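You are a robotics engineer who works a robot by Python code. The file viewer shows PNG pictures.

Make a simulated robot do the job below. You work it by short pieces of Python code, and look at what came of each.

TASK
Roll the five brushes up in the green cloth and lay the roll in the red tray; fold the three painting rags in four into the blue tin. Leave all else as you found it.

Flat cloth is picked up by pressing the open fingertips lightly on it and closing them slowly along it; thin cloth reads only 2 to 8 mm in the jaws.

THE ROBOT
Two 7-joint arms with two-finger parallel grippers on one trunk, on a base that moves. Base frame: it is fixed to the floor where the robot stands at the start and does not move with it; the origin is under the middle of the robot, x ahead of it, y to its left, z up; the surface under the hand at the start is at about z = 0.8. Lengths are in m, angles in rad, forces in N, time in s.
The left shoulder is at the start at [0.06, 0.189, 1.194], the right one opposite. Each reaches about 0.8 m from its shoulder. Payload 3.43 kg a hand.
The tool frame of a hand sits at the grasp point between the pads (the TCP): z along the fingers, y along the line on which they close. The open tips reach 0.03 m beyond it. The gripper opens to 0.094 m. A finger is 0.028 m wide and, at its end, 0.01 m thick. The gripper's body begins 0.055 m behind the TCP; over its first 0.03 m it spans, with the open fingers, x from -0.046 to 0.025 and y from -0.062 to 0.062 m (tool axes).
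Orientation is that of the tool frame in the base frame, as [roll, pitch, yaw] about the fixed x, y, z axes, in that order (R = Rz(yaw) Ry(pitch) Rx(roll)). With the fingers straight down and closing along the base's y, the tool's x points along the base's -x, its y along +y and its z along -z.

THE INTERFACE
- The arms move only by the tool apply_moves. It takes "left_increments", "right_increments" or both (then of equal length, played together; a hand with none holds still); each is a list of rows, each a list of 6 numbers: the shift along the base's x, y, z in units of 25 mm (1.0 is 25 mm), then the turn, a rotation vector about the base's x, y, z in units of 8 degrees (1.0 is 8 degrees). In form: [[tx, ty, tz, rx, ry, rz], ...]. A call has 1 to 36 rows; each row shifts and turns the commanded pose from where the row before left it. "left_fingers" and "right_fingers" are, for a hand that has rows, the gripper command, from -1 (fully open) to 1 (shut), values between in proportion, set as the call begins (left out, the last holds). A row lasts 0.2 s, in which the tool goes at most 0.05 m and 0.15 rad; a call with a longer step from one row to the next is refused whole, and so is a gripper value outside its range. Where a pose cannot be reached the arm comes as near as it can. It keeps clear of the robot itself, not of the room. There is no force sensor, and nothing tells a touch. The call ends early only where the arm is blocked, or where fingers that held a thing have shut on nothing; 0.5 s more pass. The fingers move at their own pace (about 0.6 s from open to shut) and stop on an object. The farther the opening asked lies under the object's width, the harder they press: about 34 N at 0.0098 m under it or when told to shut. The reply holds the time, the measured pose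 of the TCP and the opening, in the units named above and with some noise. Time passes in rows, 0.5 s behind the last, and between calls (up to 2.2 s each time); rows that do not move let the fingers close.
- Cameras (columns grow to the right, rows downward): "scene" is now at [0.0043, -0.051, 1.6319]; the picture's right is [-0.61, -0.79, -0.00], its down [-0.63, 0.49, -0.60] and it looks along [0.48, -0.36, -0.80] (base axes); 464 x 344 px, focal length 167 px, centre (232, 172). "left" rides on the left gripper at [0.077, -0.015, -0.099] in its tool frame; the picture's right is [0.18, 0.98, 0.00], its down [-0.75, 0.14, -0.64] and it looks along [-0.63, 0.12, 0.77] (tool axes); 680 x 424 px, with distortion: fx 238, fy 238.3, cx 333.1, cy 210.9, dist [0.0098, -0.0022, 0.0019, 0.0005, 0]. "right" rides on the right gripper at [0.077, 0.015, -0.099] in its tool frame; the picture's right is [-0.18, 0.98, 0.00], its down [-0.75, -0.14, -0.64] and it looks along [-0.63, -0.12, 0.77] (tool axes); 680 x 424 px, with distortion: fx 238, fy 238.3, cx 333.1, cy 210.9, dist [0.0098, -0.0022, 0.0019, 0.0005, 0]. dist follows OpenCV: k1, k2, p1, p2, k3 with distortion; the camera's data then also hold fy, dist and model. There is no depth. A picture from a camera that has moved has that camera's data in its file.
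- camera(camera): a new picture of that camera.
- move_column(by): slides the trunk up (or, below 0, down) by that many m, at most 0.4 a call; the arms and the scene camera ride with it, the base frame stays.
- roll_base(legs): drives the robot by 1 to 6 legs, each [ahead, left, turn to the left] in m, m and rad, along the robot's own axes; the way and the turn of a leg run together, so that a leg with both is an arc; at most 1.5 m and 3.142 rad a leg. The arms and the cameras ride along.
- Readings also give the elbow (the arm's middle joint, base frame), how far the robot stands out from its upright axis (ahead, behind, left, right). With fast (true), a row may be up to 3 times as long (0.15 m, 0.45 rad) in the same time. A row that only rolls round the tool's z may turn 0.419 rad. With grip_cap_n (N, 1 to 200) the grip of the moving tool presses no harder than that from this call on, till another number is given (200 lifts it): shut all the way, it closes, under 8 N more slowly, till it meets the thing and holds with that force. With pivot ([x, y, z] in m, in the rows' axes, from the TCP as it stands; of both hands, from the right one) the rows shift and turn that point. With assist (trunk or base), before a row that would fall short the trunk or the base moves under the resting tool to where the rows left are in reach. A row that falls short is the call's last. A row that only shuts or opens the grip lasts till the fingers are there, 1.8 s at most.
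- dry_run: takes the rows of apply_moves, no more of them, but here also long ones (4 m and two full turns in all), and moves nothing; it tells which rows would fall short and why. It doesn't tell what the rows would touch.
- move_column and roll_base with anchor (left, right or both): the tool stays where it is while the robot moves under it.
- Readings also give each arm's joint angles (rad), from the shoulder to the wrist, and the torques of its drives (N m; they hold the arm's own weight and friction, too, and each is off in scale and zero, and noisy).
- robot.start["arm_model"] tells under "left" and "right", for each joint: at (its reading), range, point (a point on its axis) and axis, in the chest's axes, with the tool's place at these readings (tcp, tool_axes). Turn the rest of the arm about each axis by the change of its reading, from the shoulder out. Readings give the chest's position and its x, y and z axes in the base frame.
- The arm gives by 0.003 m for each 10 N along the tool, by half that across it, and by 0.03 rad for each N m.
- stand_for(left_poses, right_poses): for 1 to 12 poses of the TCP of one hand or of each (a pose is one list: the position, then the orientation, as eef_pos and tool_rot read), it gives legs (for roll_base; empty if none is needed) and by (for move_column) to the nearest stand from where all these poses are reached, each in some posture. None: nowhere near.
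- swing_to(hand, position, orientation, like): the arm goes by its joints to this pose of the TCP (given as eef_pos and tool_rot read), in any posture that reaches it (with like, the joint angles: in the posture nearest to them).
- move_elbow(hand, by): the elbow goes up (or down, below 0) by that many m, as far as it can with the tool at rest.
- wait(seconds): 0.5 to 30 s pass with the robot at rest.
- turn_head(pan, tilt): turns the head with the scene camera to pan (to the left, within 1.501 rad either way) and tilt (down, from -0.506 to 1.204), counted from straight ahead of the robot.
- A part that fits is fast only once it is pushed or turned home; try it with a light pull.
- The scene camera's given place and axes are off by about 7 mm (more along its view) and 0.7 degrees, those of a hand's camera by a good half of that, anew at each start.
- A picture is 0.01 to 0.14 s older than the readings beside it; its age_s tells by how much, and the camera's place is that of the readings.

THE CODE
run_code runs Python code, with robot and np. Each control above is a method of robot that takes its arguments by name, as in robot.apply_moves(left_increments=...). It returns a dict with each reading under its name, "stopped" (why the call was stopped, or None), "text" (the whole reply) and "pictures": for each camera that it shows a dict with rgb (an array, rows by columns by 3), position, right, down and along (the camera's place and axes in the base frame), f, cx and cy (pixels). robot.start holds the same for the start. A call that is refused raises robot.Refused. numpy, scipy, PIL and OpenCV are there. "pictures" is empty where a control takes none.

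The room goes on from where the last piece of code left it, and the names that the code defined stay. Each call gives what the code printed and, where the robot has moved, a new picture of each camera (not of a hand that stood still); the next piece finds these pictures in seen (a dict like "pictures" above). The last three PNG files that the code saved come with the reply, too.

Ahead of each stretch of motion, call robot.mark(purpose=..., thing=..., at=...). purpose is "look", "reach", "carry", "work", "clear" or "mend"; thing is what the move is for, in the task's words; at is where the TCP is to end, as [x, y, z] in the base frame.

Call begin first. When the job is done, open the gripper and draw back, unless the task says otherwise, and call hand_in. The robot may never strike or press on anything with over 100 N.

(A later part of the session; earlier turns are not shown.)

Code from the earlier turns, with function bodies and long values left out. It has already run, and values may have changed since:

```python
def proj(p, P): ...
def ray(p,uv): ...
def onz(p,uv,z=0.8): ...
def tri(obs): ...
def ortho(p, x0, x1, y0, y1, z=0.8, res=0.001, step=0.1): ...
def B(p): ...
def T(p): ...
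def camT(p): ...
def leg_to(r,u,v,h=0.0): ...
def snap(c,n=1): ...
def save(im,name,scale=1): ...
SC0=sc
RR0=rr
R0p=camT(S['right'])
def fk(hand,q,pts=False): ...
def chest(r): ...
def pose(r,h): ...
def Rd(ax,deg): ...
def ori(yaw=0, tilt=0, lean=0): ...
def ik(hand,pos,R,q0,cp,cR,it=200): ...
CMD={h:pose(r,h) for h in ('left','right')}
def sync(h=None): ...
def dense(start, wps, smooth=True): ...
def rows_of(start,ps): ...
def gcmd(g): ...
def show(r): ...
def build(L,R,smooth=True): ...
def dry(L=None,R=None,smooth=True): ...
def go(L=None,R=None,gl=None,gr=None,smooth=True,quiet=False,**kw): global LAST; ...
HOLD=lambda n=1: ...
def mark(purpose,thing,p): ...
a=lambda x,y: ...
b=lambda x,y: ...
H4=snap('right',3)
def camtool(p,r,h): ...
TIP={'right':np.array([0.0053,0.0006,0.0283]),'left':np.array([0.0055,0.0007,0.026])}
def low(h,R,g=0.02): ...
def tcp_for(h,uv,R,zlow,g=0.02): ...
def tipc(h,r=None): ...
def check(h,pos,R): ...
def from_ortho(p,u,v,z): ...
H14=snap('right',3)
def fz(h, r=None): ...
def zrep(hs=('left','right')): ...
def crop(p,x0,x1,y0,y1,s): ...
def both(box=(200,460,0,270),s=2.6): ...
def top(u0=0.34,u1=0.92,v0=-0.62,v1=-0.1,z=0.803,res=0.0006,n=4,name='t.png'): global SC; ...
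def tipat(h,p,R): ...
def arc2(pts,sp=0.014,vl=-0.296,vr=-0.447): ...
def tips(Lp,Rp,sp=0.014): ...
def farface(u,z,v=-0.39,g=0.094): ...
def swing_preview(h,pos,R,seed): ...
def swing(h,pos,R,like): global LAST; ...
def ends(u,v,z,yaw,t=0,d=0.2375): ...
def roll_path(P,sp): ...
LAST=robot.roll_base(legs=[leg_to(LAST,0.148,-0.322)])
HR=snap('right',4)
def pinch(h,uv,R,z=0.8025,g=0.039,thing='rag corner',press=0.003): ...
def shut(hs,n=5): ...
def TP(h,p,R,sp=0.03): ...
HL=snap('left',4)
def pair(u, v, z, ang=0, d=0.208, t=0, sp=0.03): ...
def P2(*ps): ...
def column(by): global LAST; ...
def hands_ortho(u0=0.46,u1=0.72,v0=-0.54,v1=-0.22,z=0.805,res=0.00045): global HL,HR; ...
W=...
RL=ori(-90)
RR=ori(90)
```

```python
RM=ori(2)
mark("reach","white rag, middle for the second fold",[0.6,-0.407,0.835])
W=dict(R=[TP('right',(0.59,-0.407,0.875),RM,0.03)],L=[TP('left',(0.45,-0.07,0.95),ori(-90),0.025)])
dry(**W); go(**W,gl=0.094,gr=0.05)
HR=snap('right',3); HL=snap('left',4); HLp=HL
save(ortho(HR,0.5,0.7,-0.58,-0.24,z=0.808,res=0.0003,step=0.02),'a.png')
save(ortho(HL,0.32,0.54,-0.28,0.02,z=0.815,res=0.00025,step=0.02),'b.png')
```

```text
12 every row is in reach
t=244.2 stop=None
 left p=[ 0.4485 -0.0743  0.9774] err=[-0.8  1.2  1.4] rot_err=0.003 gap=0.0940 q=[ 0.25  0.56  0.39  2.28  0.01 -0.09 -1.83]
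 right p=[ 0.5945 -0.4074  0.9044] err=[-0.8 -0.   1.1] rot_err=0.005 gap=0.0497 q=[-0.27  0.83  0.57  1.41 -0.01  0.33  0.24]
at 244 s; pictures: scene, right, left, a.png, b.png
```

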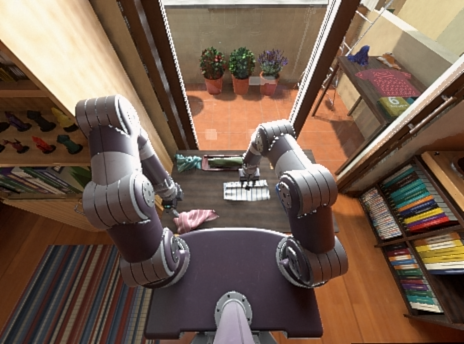

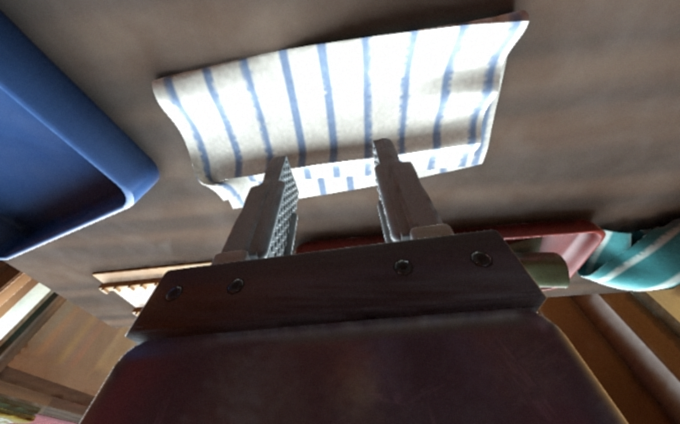

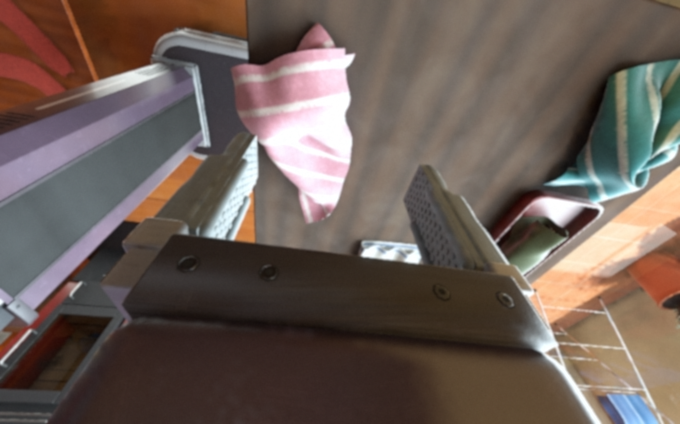

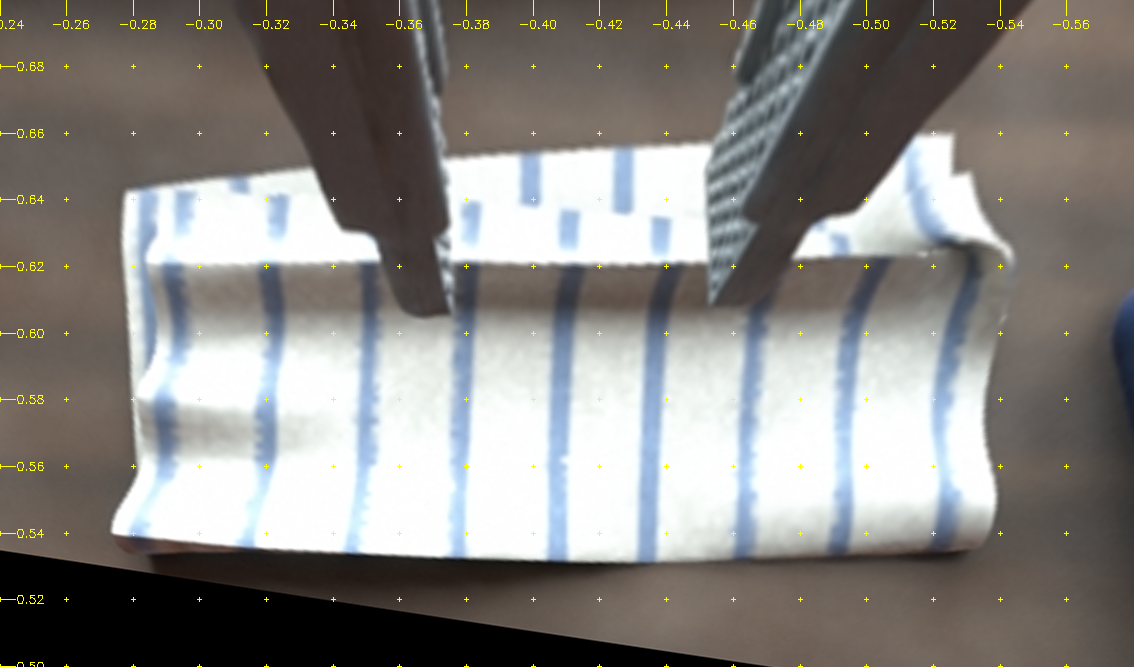

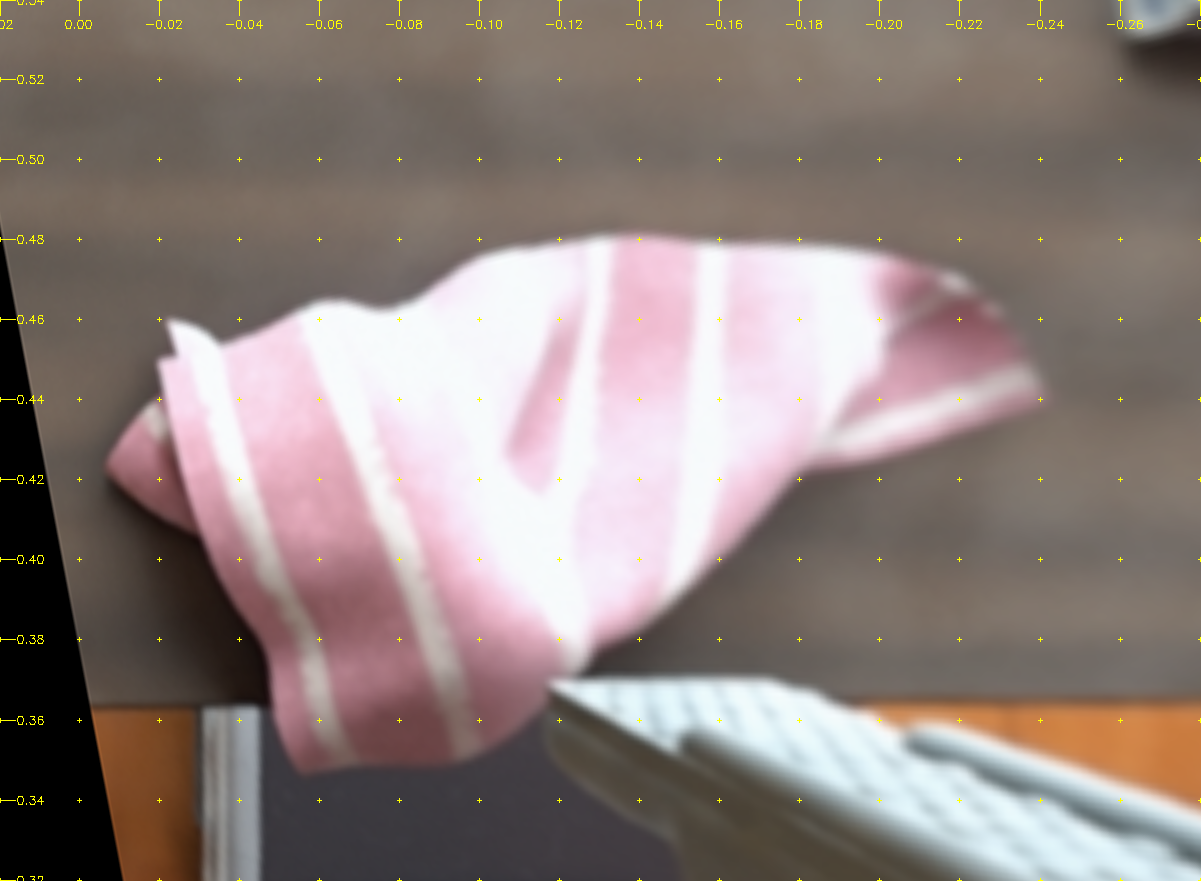

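```python
pinch('right',(0.594,-0.4055),RM,z=0.8045,g=0.05,thing='white rag, middle')
shut(['right'],6)
mark("work","white rag, second fold",[0.6,-0.407,0.98])
go(R=[TP('right',(0.594,-0.4055,0.825),RM,0.008),TP('right',(0.594,-0.4055,0.86),RM,0.015)])
SC=snap('scene',4); save(crop(SC,200,310,140,230,9),'b.png')
```

```text
right low cmd 0.8045 meas 0.8059 (array([-0.4 , -0.27, -0.11]), array([-13.8 ,  -7.49,  -1.82]))
right low cmd 0.8030 meas 0.8057 (array([-0.4 , -0.27, -0.11]), array([-11.74,  -6.74,  -2.11]))
t=252.0 stop=None
 left p=[ 0.4483 -0.0743  0.9773] err=[-1.   1.2  1.3] rot_err=0.003 gap=0.0940 q=[ 0.25  0.56  0.39  2.27  0.02 -0.08 -1.83]
 right p=[ 0.5987 -0.4068  0.8353] err=[-0.6 -0.8  4. ] rot_err=0.006 gap=0.0040 q=[-0.27  1.06  0.56  1.24  0.01  0.28  0.22]
t=253.5 stop=None
 left p=[ 0.4484 -0.0743  0.9775] err=[-0.9  1.2  1.5] rot_err=0.003 gap=0.0940 q=[ 0.25  0.56  0.39  2.28  0.01 -0.09 -1.83]
 right p=[ 0.5978 -0.4064  0.89  ] err=[-1.5 -0.5  1.7] rot_err=0.007 gap=0.0022 q=[-0.27  0.88  0.57  1.36 -0.02  0.33  0.26]
at 254 s; pictures: scene, right, b.png
```

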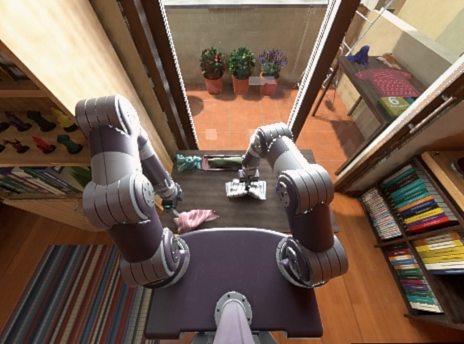

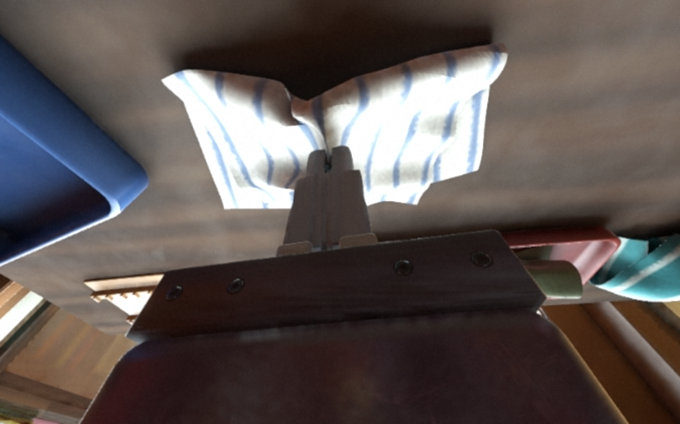

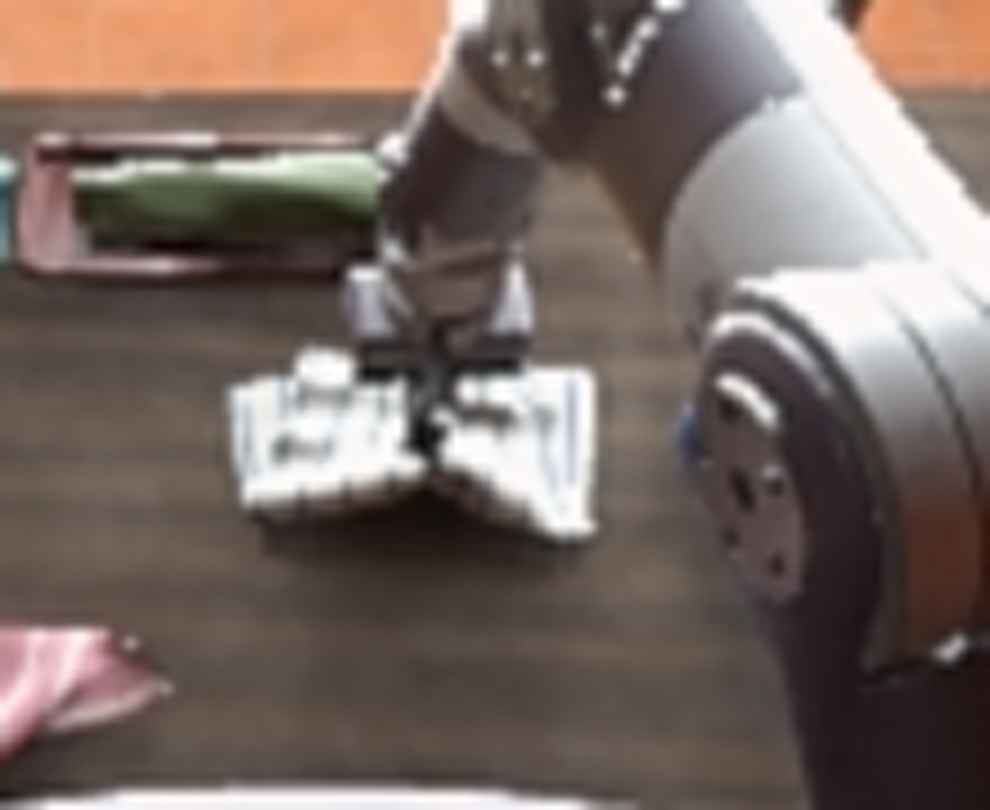

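```python
HR=snap('right',4)
save(crop(HR,140,530,20,240,3.5),'b.png')
save(ortho(HR,0.5,0.7,-0.58,-0.24,z=0.806,res=0.0003,step=0.02),'a.png')
```

```text
at 254 s; pictures: b.png, a.png
```

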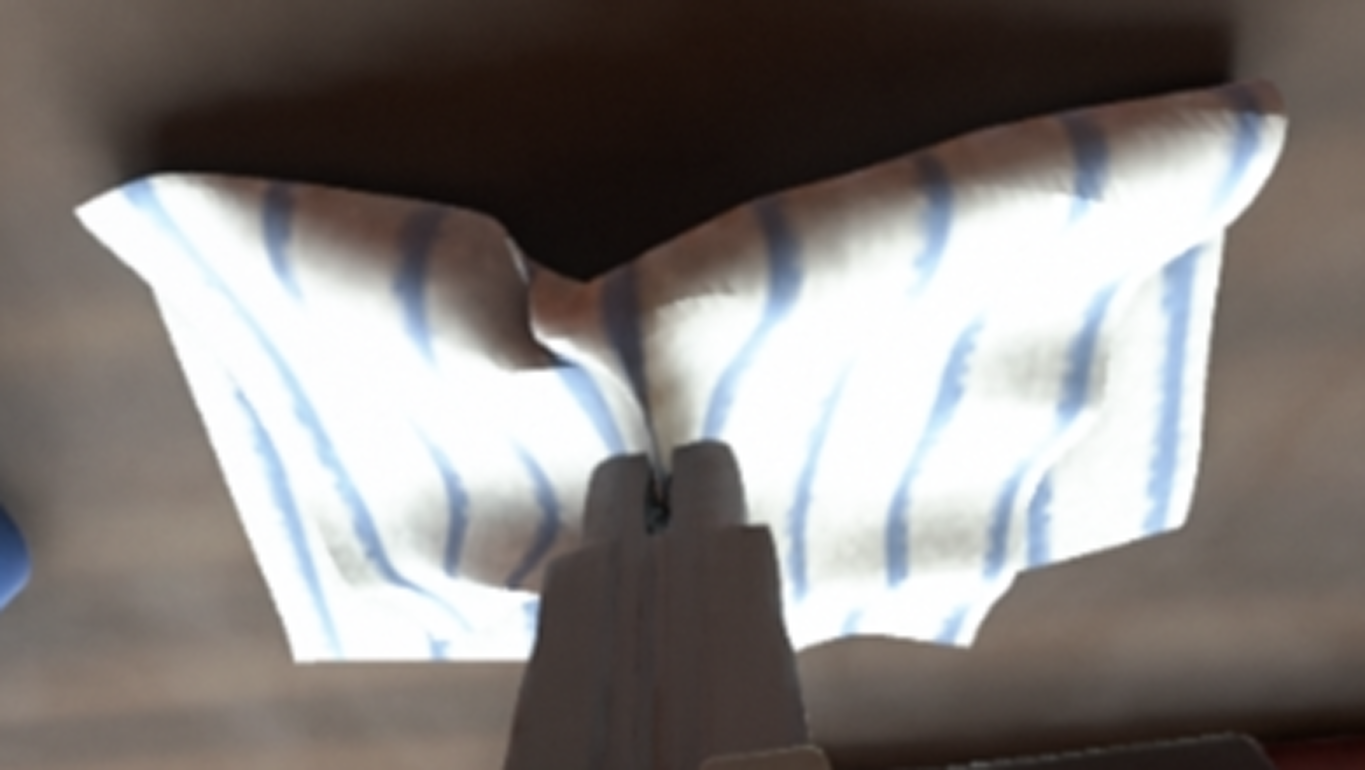

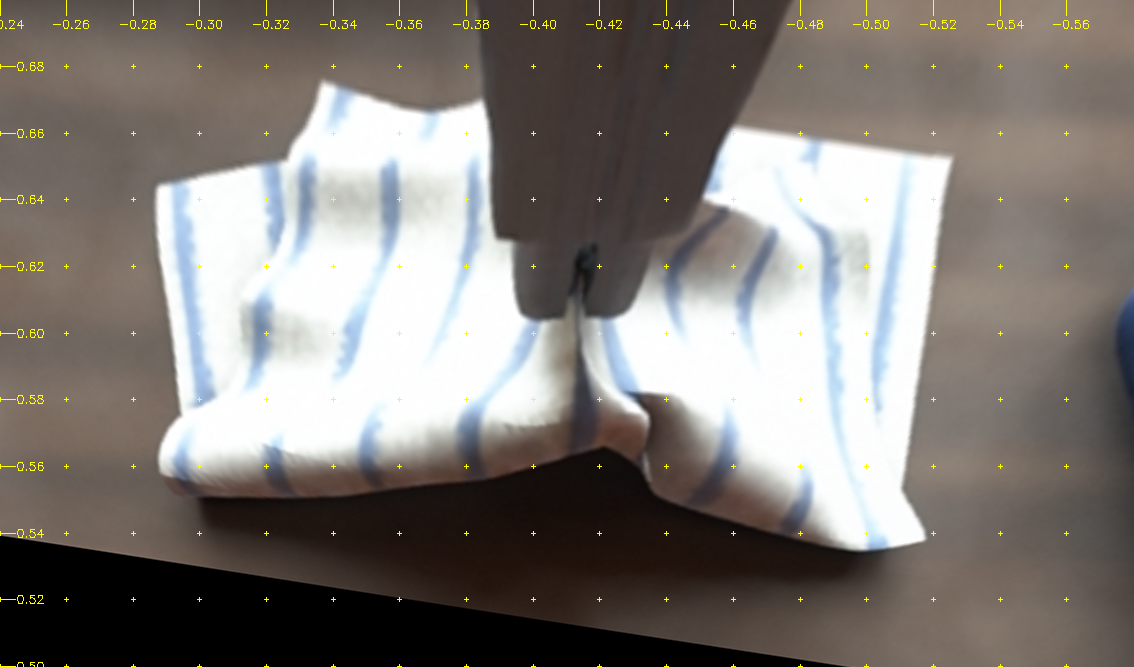

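```python
mark("mend","white rag, smooth the upper layer",[0.6,-0.407,0.835])
go(R=[TP('right',(0.592,-0.4055,0.82),RM,0.012),TP('right',(0.592,-0.4055,0.8045),RM,0.005)],quiet=True); zrep(['right'])
go(R=HOLD(3),gr=0.08,quiet=True)
go(R=[TP('right',(0.59,-0.4055,0.87),RM,0.02)])
HR=snap('right',4)
save(ortho(HR,0.5,0.7,-0.58,-0.24,z=0.806,res=0.0003,step=0.02),'a.png')
```

```text
right low cmd 0.8045 meas 0.8073 (array([-0.4 , -0.26, -0.11]), array([-12.71,  -7.14,  -2.31]))
t=258.2 stop=None
 left p=[ 0.4485 -0.0743  0.9774] err=[-0.8  1.2  1.4] rot_err=0.003 gap=0.0940 q=[ 0.25  0.56  0.39  2.28  0.01 -0.09 -1.83]
 right p=[ 0.5942 -0.4064  0.8995] err=[-1.1 -0.5  1.2] rot_err=0.003 gap=0.0799 q=[-0.27  0.84  0.58  1.4  -0.01  0.32  0.24]
at 258 s; pictures: scene, right, a.png
```

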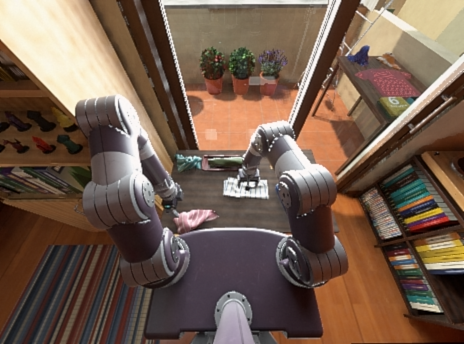

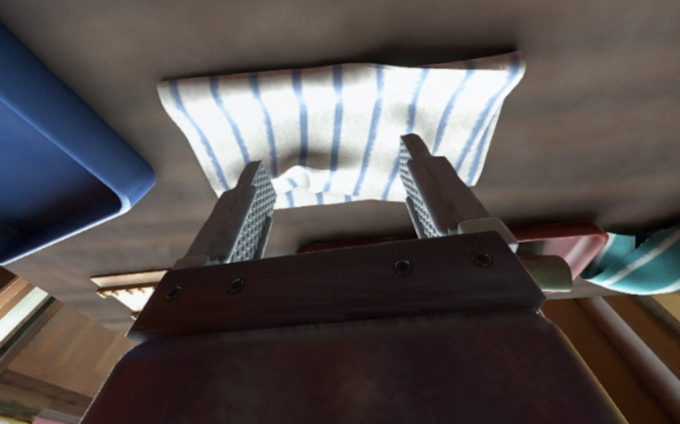

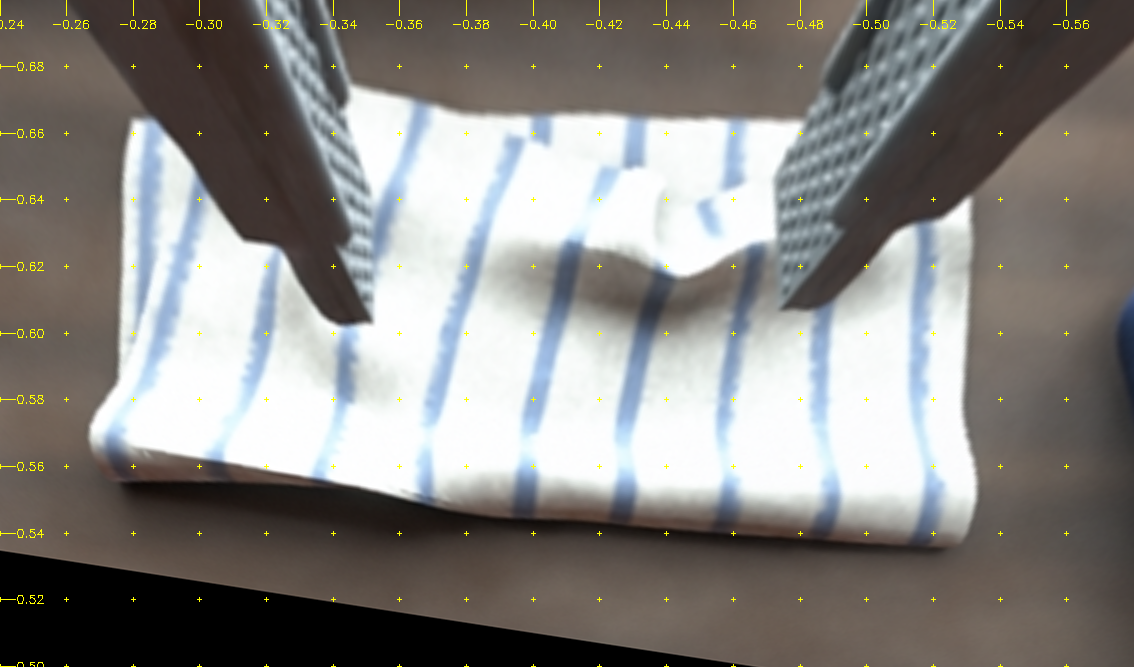

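```python
RM=ori(0,0,-1)
mark("reach","white rag, left end",[0.62,-0.3065,0.835])
go(R=[TP('right',(0.617,-0.3065,0.845),RM,0.025)],gr=0.045)
HR=snap('right',4)
save(ortho(HR,0.52,0.72,-0.42,-0.22,z=0.805,res=0.0002,step=0.02),'a.png')
```

```text
t=259.8 stop=None
 left p=[ 0.4485 -0.0741  0.9773] err=[-0.8  1.4  1.3] rot_err=0.003 gap=0.0940 q=[ 0.25  0.56  0.39  2.28  0.01 -0.09 -1.83]
 right p=[ 0.6209 -0.3072  0.8738] err=[-1.4 -0.6  0.5] rot_err=0.005 gap=0.0446 q=[-0.47  1.1   0.43  1.1  -0.04  0.52  0.5 ]
at 260 s; pictures: scene, right, a.png
```

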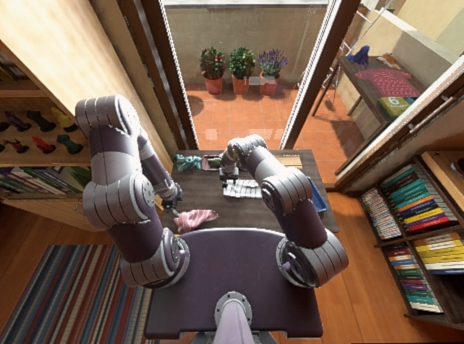

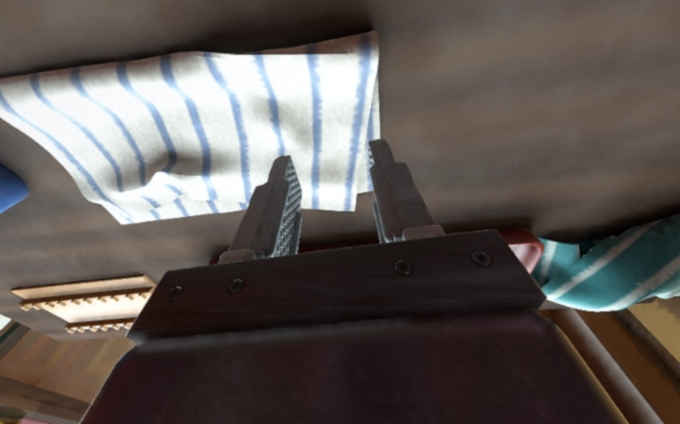

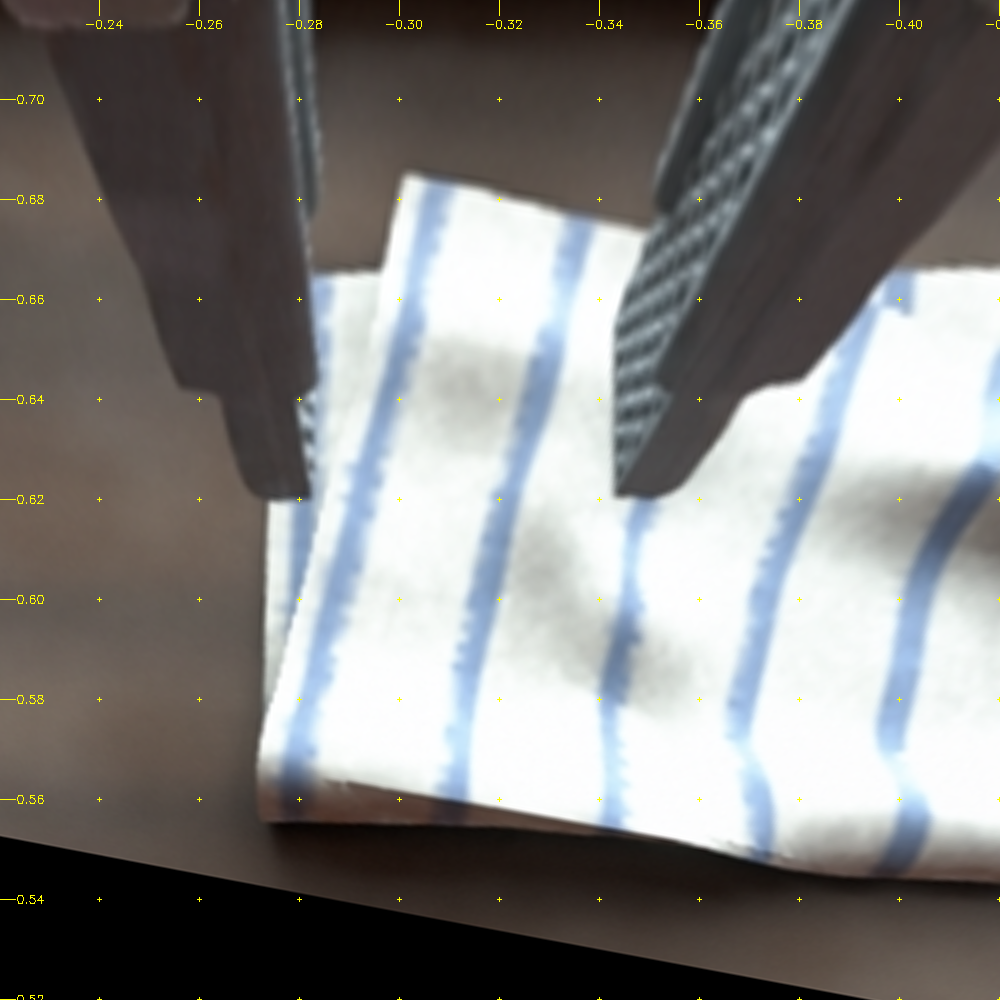

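```python
go(R=[TP('right',(0.620,-0.3005,0.825),RM,0.012)],gr=0.04,quiet=True)
pinch('right',(0.620,-0.3005),RM,z=0.8025,g=0.04,thing='white rag, left end')
shut(['right'],6)
a1=crop(snap('right',2),220,460,20,270,2.8)
mark("work","white rag, lift by its end",[0.61,-0.36,1.07])
go(R=[TP('right',(0.62,-0.302,0.822),RM,0.008),TP('right',(0.618,-0.308,0.85),RM,0.015)])
save(np.hstack([a1,crop(snap('right',2),220,460,20,270,2.8)]),'a.png')
```

```text
right low cmd 0.8027 meas 0.8062 (array([-0.47, -0.32, -0.16]), array([-12.82,  -8.06,  -3.09]))
t=266.4 stop=None
 left p=[ 0.4483 -0.0741  0.9774] err=[-1.   1.4  1.4] rot_err=0.003 gap=0.0940 q=[ 0.25  0.56  0.39  2.27  0.01 -0.08 -1.83]
 right p=[ 0.6248 -0.3007  0.8349] err=[-0.5 -0.1  3.6] rot_err=0.003 gap=0.0022 q=[-0.48  1.25  0.4   0.98 -0.04  0.52  0.51]
t=267.8 stop=None
 left p=[ 0.4486 -0.074   0.9774] err=[-0.7  1.5  1.4] rot_err=0.003 gap=0.0940 q=[ 0.25  0.56  0.39  2.28  0.01 -0.09 -1.83]
 right p=[ 0.6225 -0.3088  0.8796] err=[-0.8 -0.7  1.3] rot_err=0.003 gap=0.0022 q=[-0.47  1.08  0.44  1.11 -0.04  0.52  0.5 ]
at 268 s; pictures: scene, right, a.png
```

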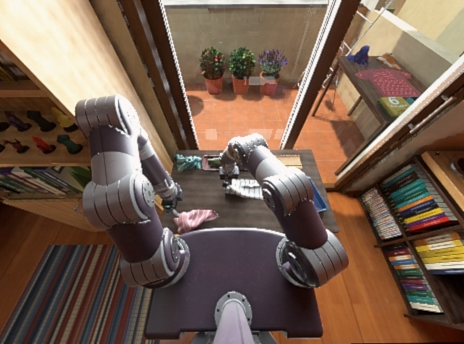

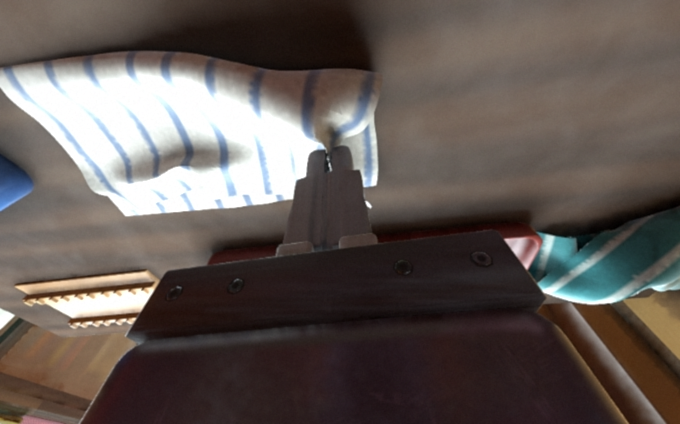

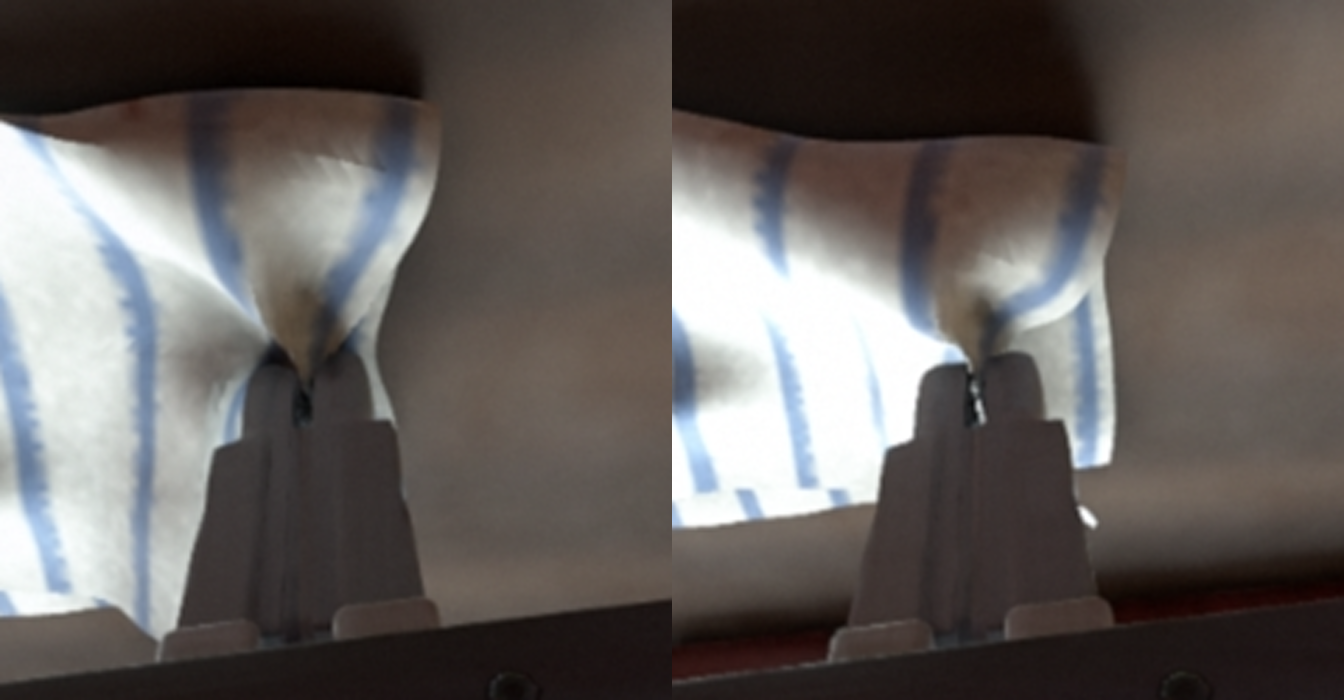

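```python
print(tipc('right'),LAST['right_finger_gap'])
mark("mend","white rag, lay the upper layer back",[0.612,-0.3045,0.835])
go(R=[TP('right',(0.609,-0.3045,0.822),RM,0.012),TP('right',(0.607,-0.3045,0.8065),RM,0.005)],quiet=True); zrep(['right'])
go(R=HOLD(2),gr=0.036,quiet=True)
go(R=[TP('right',(0.610,-0.3045,0.84),RM,0.015)])
HR=snap('right',4)
save(ortho(HR,0.52,0.72,-0.56,-0.24,z=0.805,res=0.00025,step=0.02),'a.png')
```

```text
[ 0.61718104 -0.30880896  0.85129365] 0.0022
right low cmd 0.8062 meas 0.8075 (array([-0.45, -0.31, -0.15]), array([-15.24,  -8.81,  -2.78]))
t=271.6 stop=None
 left p=[ 0.4485 -0.0741  0.9773] err=[-0.8  1.4  1.3] rot_err=0.003 gap=0.0940 q=[ 0.25  0.56  0.39  2.28  0.01 -0.09 -1.83]
 right p=[ 0.6133 -0.3047  0.8697] err=[-2.  -0.1  1.4] rot_err=0.003 gap=0.0364 q=[-0.49  1.09  0.45  1.12 -0.04  0.49  0.52]
at 272 s; pictures: scene, right, a.png
```

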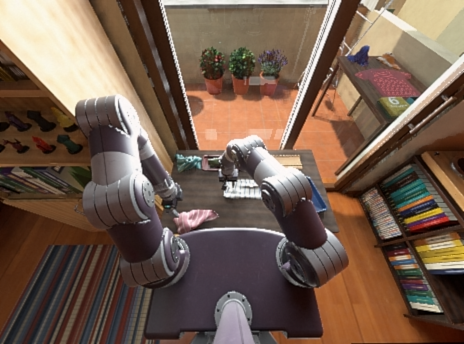

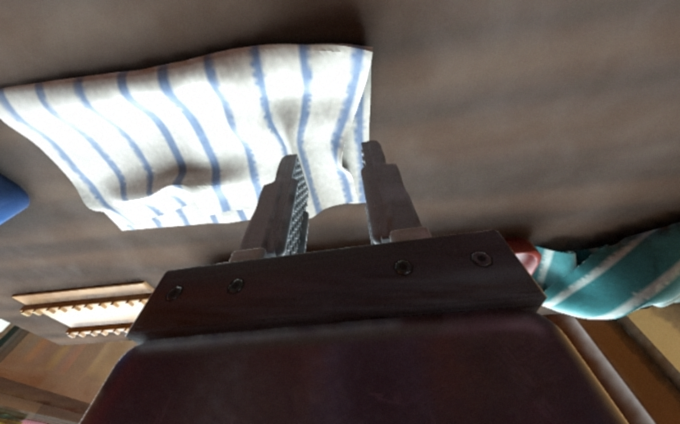

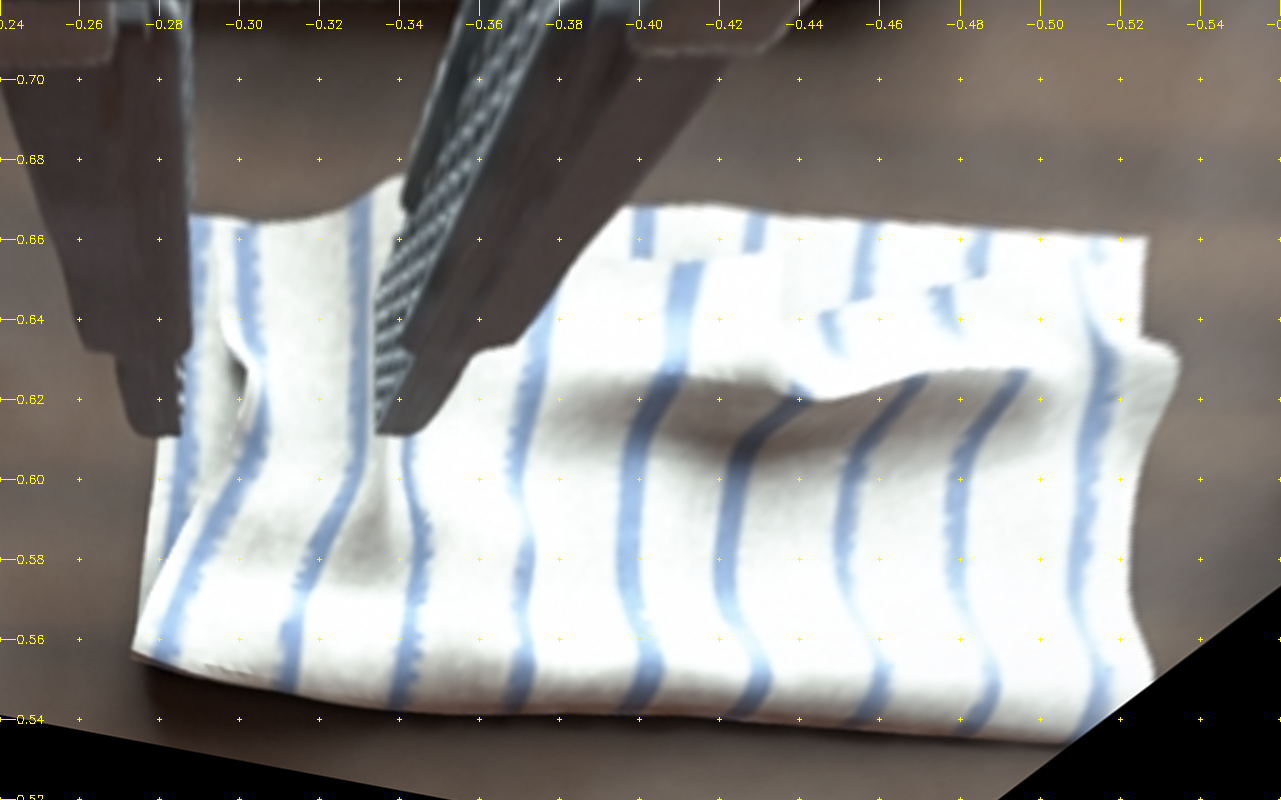

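```python
def sweep_shut(h,inward,g,rows=4):
    # close while moving the hand inward by half the opening: the inner finger stays where it is
    k='L' if h=='left' else 'R'; gk='gl' if h=='left' else 'gr'
    p=CMD[h][0]+np.r_[np.asarray(inward,float)*g/2,0]
    go(**{k:[(p,None,rows)]+HOLD(4),gk:0.0},grip_cap_n=7.5,smooth=False,quiet=True); print('gap',LAST[h+'_finger_gap'])
    go(**{k:HOLD(1),gk:0.0},grip_cap_n=25)
go(R=[TP('right',(0.619,-0.311,0.825),RM,0.012)],gr=0.044,quiet=True)
pinch('right',(0.619,-0.311),RM,z=0.8025,g=0.044,thing='white rag, left end')
a0=crop(snap('right',2),220,460,20,270,1.9)
sweep_shut('right',(0,-1),0.044)
a1=crop(snap('right',2),220,460,20,270,1.9)
mark("work","white rag, lift by its end",[0.61,-0.36,1.07])
go(R=[TP('right',(0.619,-0.333,0.82),RM,0.008),TP('right',(0.618,-0.335,0.84),RM,0.012)])
save(np.hstack([a0,a1,crop(snap('right',2),220,460,20,270,1.9)]),'a.png')
```

```text
right low cmd 0.8027 meas 0.8059 (array([-0.46, -0.31, -0.16]), array([-13.1 ,  -7.56,  -2.78]))
gap 0.0137
t=276.8 stop=None
 left p=[ 0.4485 -0.074   0.9773] err=[-0.8  1.5  1.3] rot_err=0.003 gap=0.0940 q=[ 0.25  0.56  0.39  2.27  0.01 -0.09 -1.83]
 right p=[ 0.623  -0.3325  0.8341] err=[-1.3  0.6  2.8] rot_err=0.003 gap=0.0040 q=[-0.42  1.2   0.45  1.05 -0.04  0.46  0.46]
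t=278.2 stop=None
 left p=[ 0.4484 -0.0741  0.9774] err=[-0.9  1.4  1.4] rot_err=0.003 gap=0.0940 q=[ 0.25  0.56  0.39  2.28  0.01 -0.09 -1.83]
 right p=[ 0.6218 -0.3355  0.8693] err=[-1.5 -0.4  1. ] rot_err=0.004 gap=0.0040 q=[-0.42  1.07  0.47  1.14 -0.04  0.47  0.45]
at 278 s; pictures: scene, right, a.png
```

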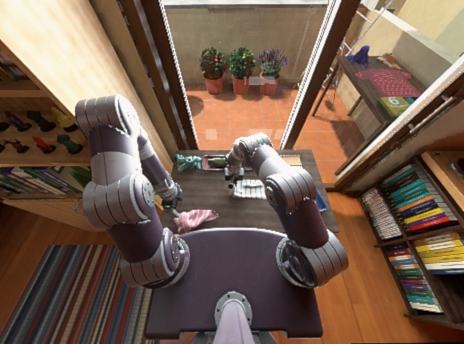

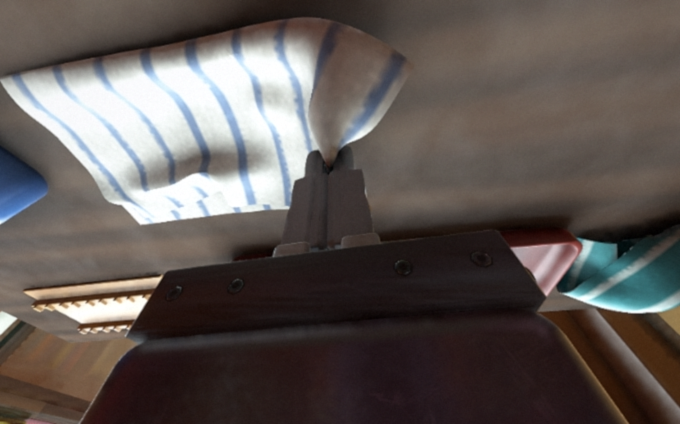

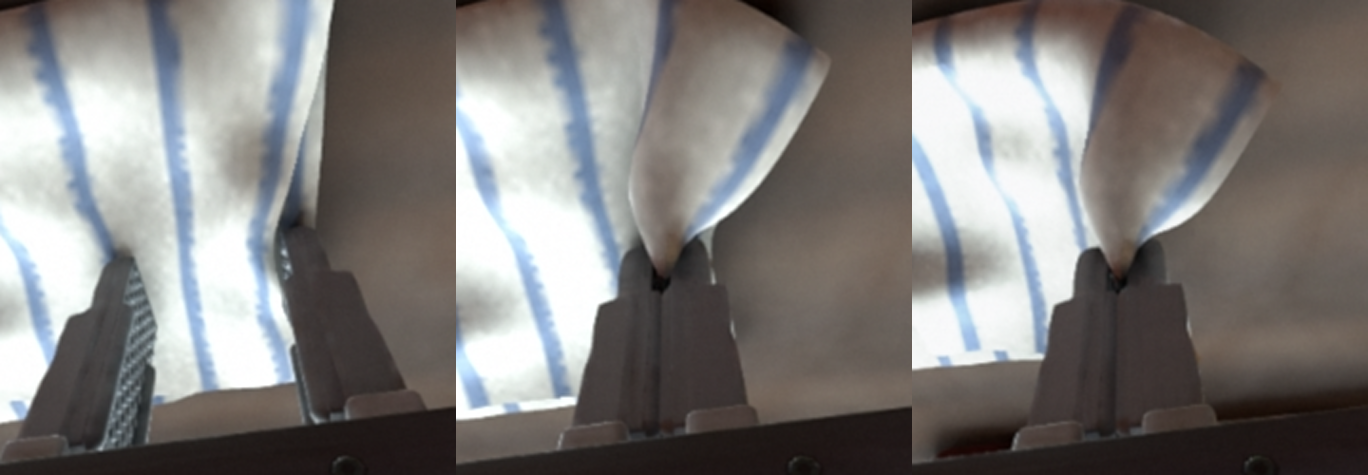

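```python
mark("carry","white rag, to the blue tin",[0.58,-0.5,1.07])
W=dict(R=[TP('right',(0.61,-0.37,0.93),ori(3),0.025),TP('right',(0.595,-0.45,1.01),ori(8),0.025),TP('right',(0.585,-0.49,1.04),ori(12),0.02)])
go(**W)
SC=snap('scene',4); save(crop(SC,200,360,110,230,7),'b.png')
HR=snap('right',3); save(crop(HR,100,560,0,270,2.6),'a.png')
```

```text
t=281.5 stop=None
 left p=[ 0.4486 -0.0746  0.9774] err=[-0.7  0.9  1.4] rot_err=0.003 gap=0.0940 q=[ 0.25  0.56  0.39  2.27  0.01 -0.08 -1.83]
 right p=[ 0.5883 -0.4907  1.0694] err=[-2.  -1.2  1.1] rot_err=0.003 gap=0.0040 q=[-0.06  0.36  0.51  1.68  0.    0.59 -0.16]
at 284 s; pictures: scene, right, b.png, a.png
```

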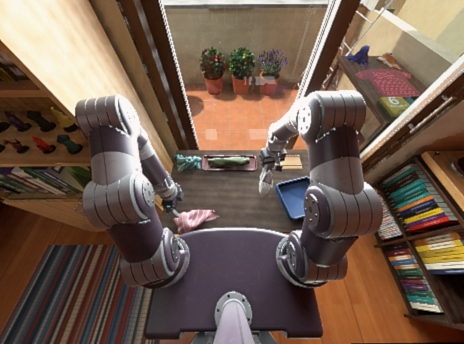

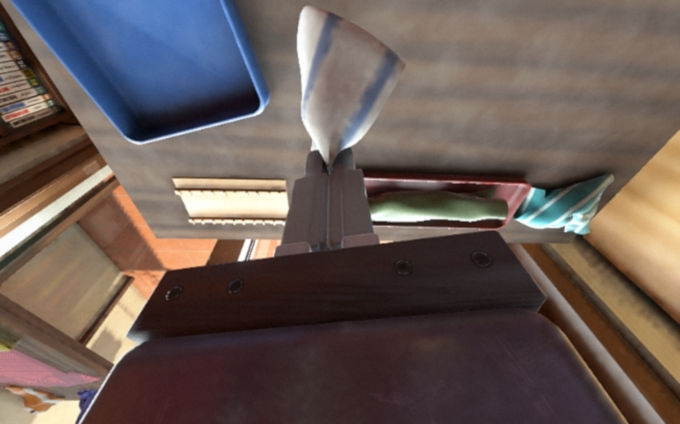

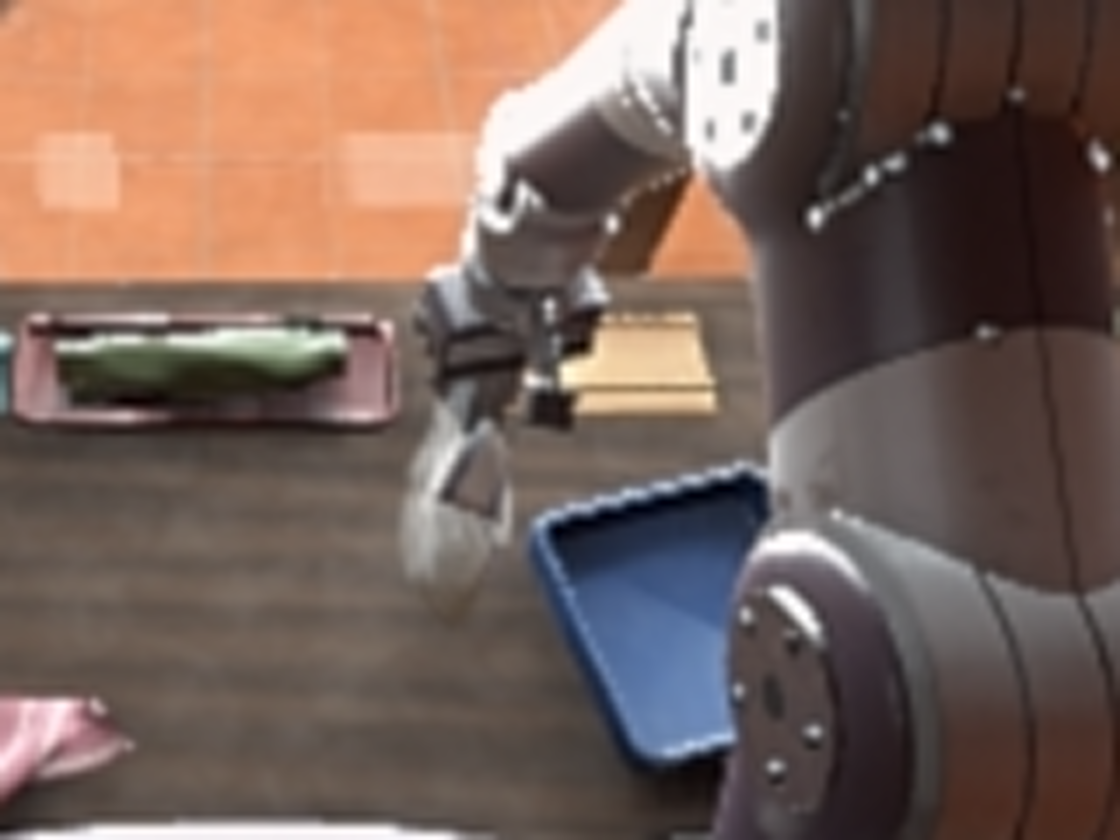

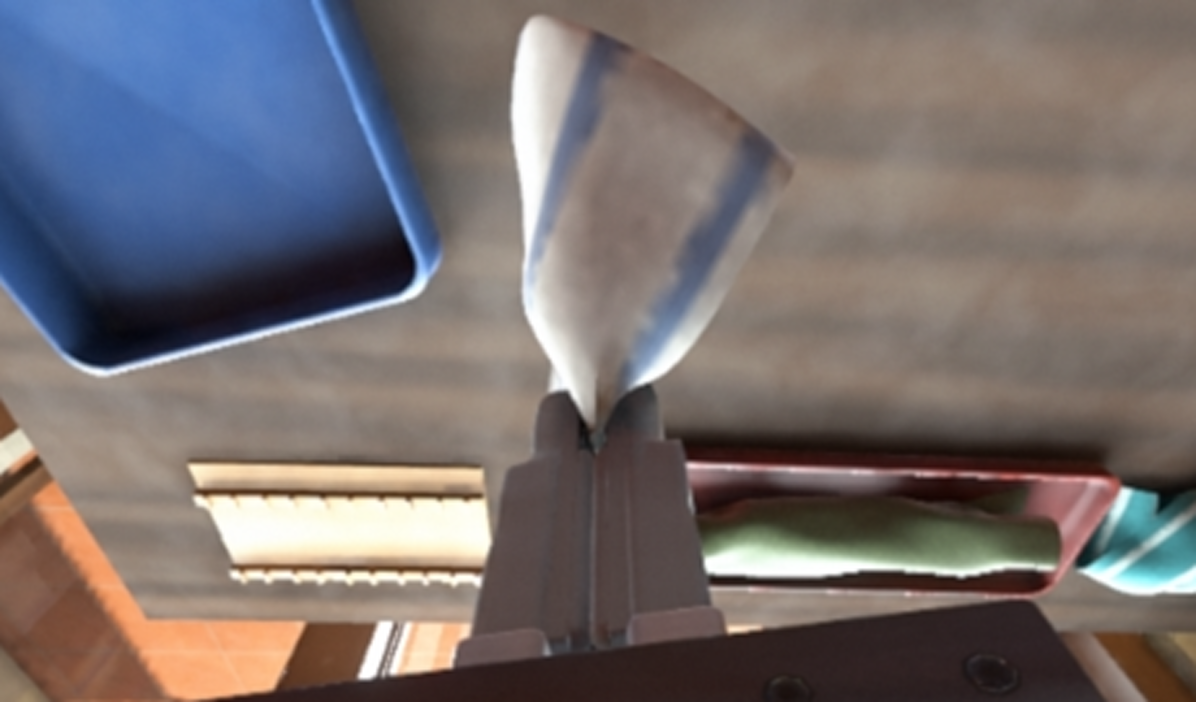

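```python
ims=[ortho(p,0.38,0.72,-0.86,-0.52,z=0.855,res=0.0007,step=0.05) for p in (R0p,HR,SC0)]
save(np.hstack(ims),'a.png')
ims=[ortho(p,0.38,0.72,-0.86,-0.52,z=0.855,res=0.0007,step=0.05) for p in (H4,H14,RR0)]
save(np.hstack(ims),'b.png')
```

```text
at 284 s; pictures: a.png, b.png
```

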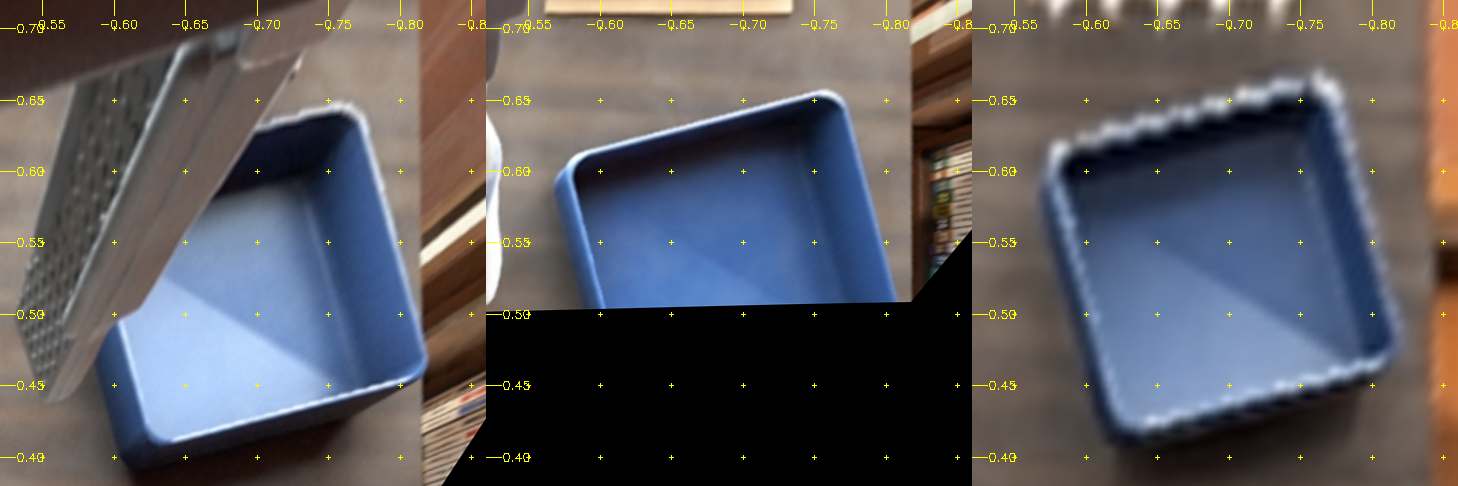

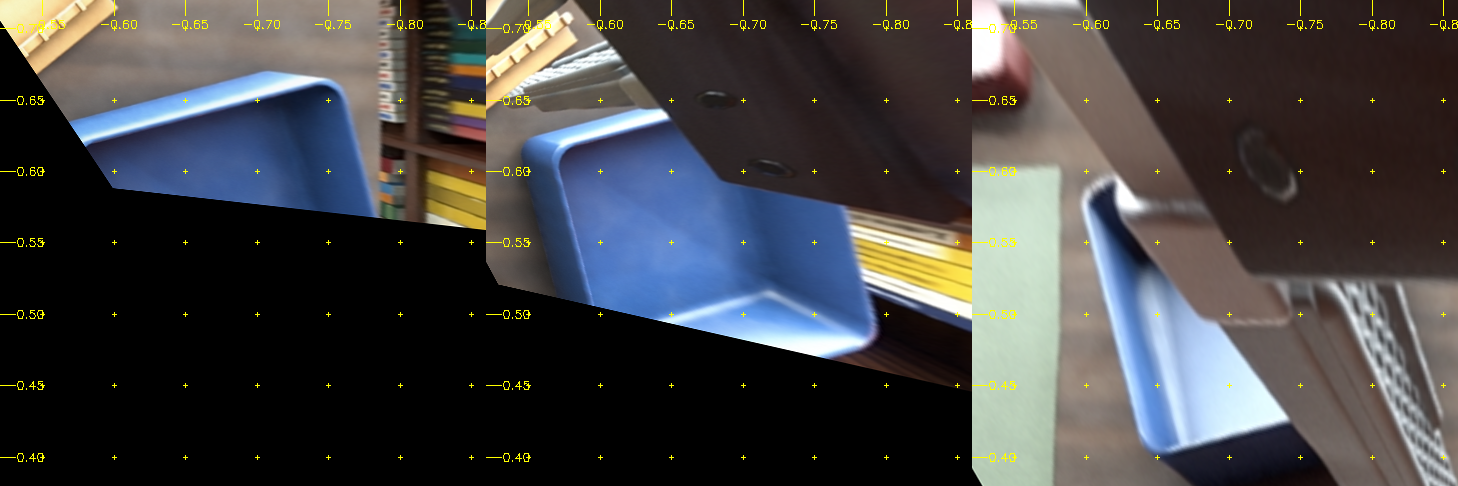

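```python
print(TIP)
ps=snap('scene'); pr=snap('right')
```

```text
{'right': array([0.0053, 0.0006, 0.0283]), 'left': array([0.0055, 0.0007, 0.026 ])}
at 284 s; pictures: none, as the robot has not moved
```

```python
ps=snap('scene',4); pr=snap('right',2); pl=snap('left',2)
save(ps['rgb'],'s.png',2.5)
save(np.vstack([pr['rgb'],pl['rgb']]),'a.png',1.4)
save(ortho(ps,0.34,0.92,-0.9,0.1,z=0.803,res=0.0008,step=0.05),'t.png')
print(tipc('right'),tipc('left'),LAST['right_finger_gap'],LAST['right_joint angles'])
```

```text
[ 0.58305945 -0.49117758  1.04109045] [ 0.44928884 -0.06900906  0.9514122 ] 0.004 [-0.061, 0.363, 0.508, 1.681, 0.005, 0.588, -0.155]
at 284 s; pictures: s.png, a.png, t.png
```

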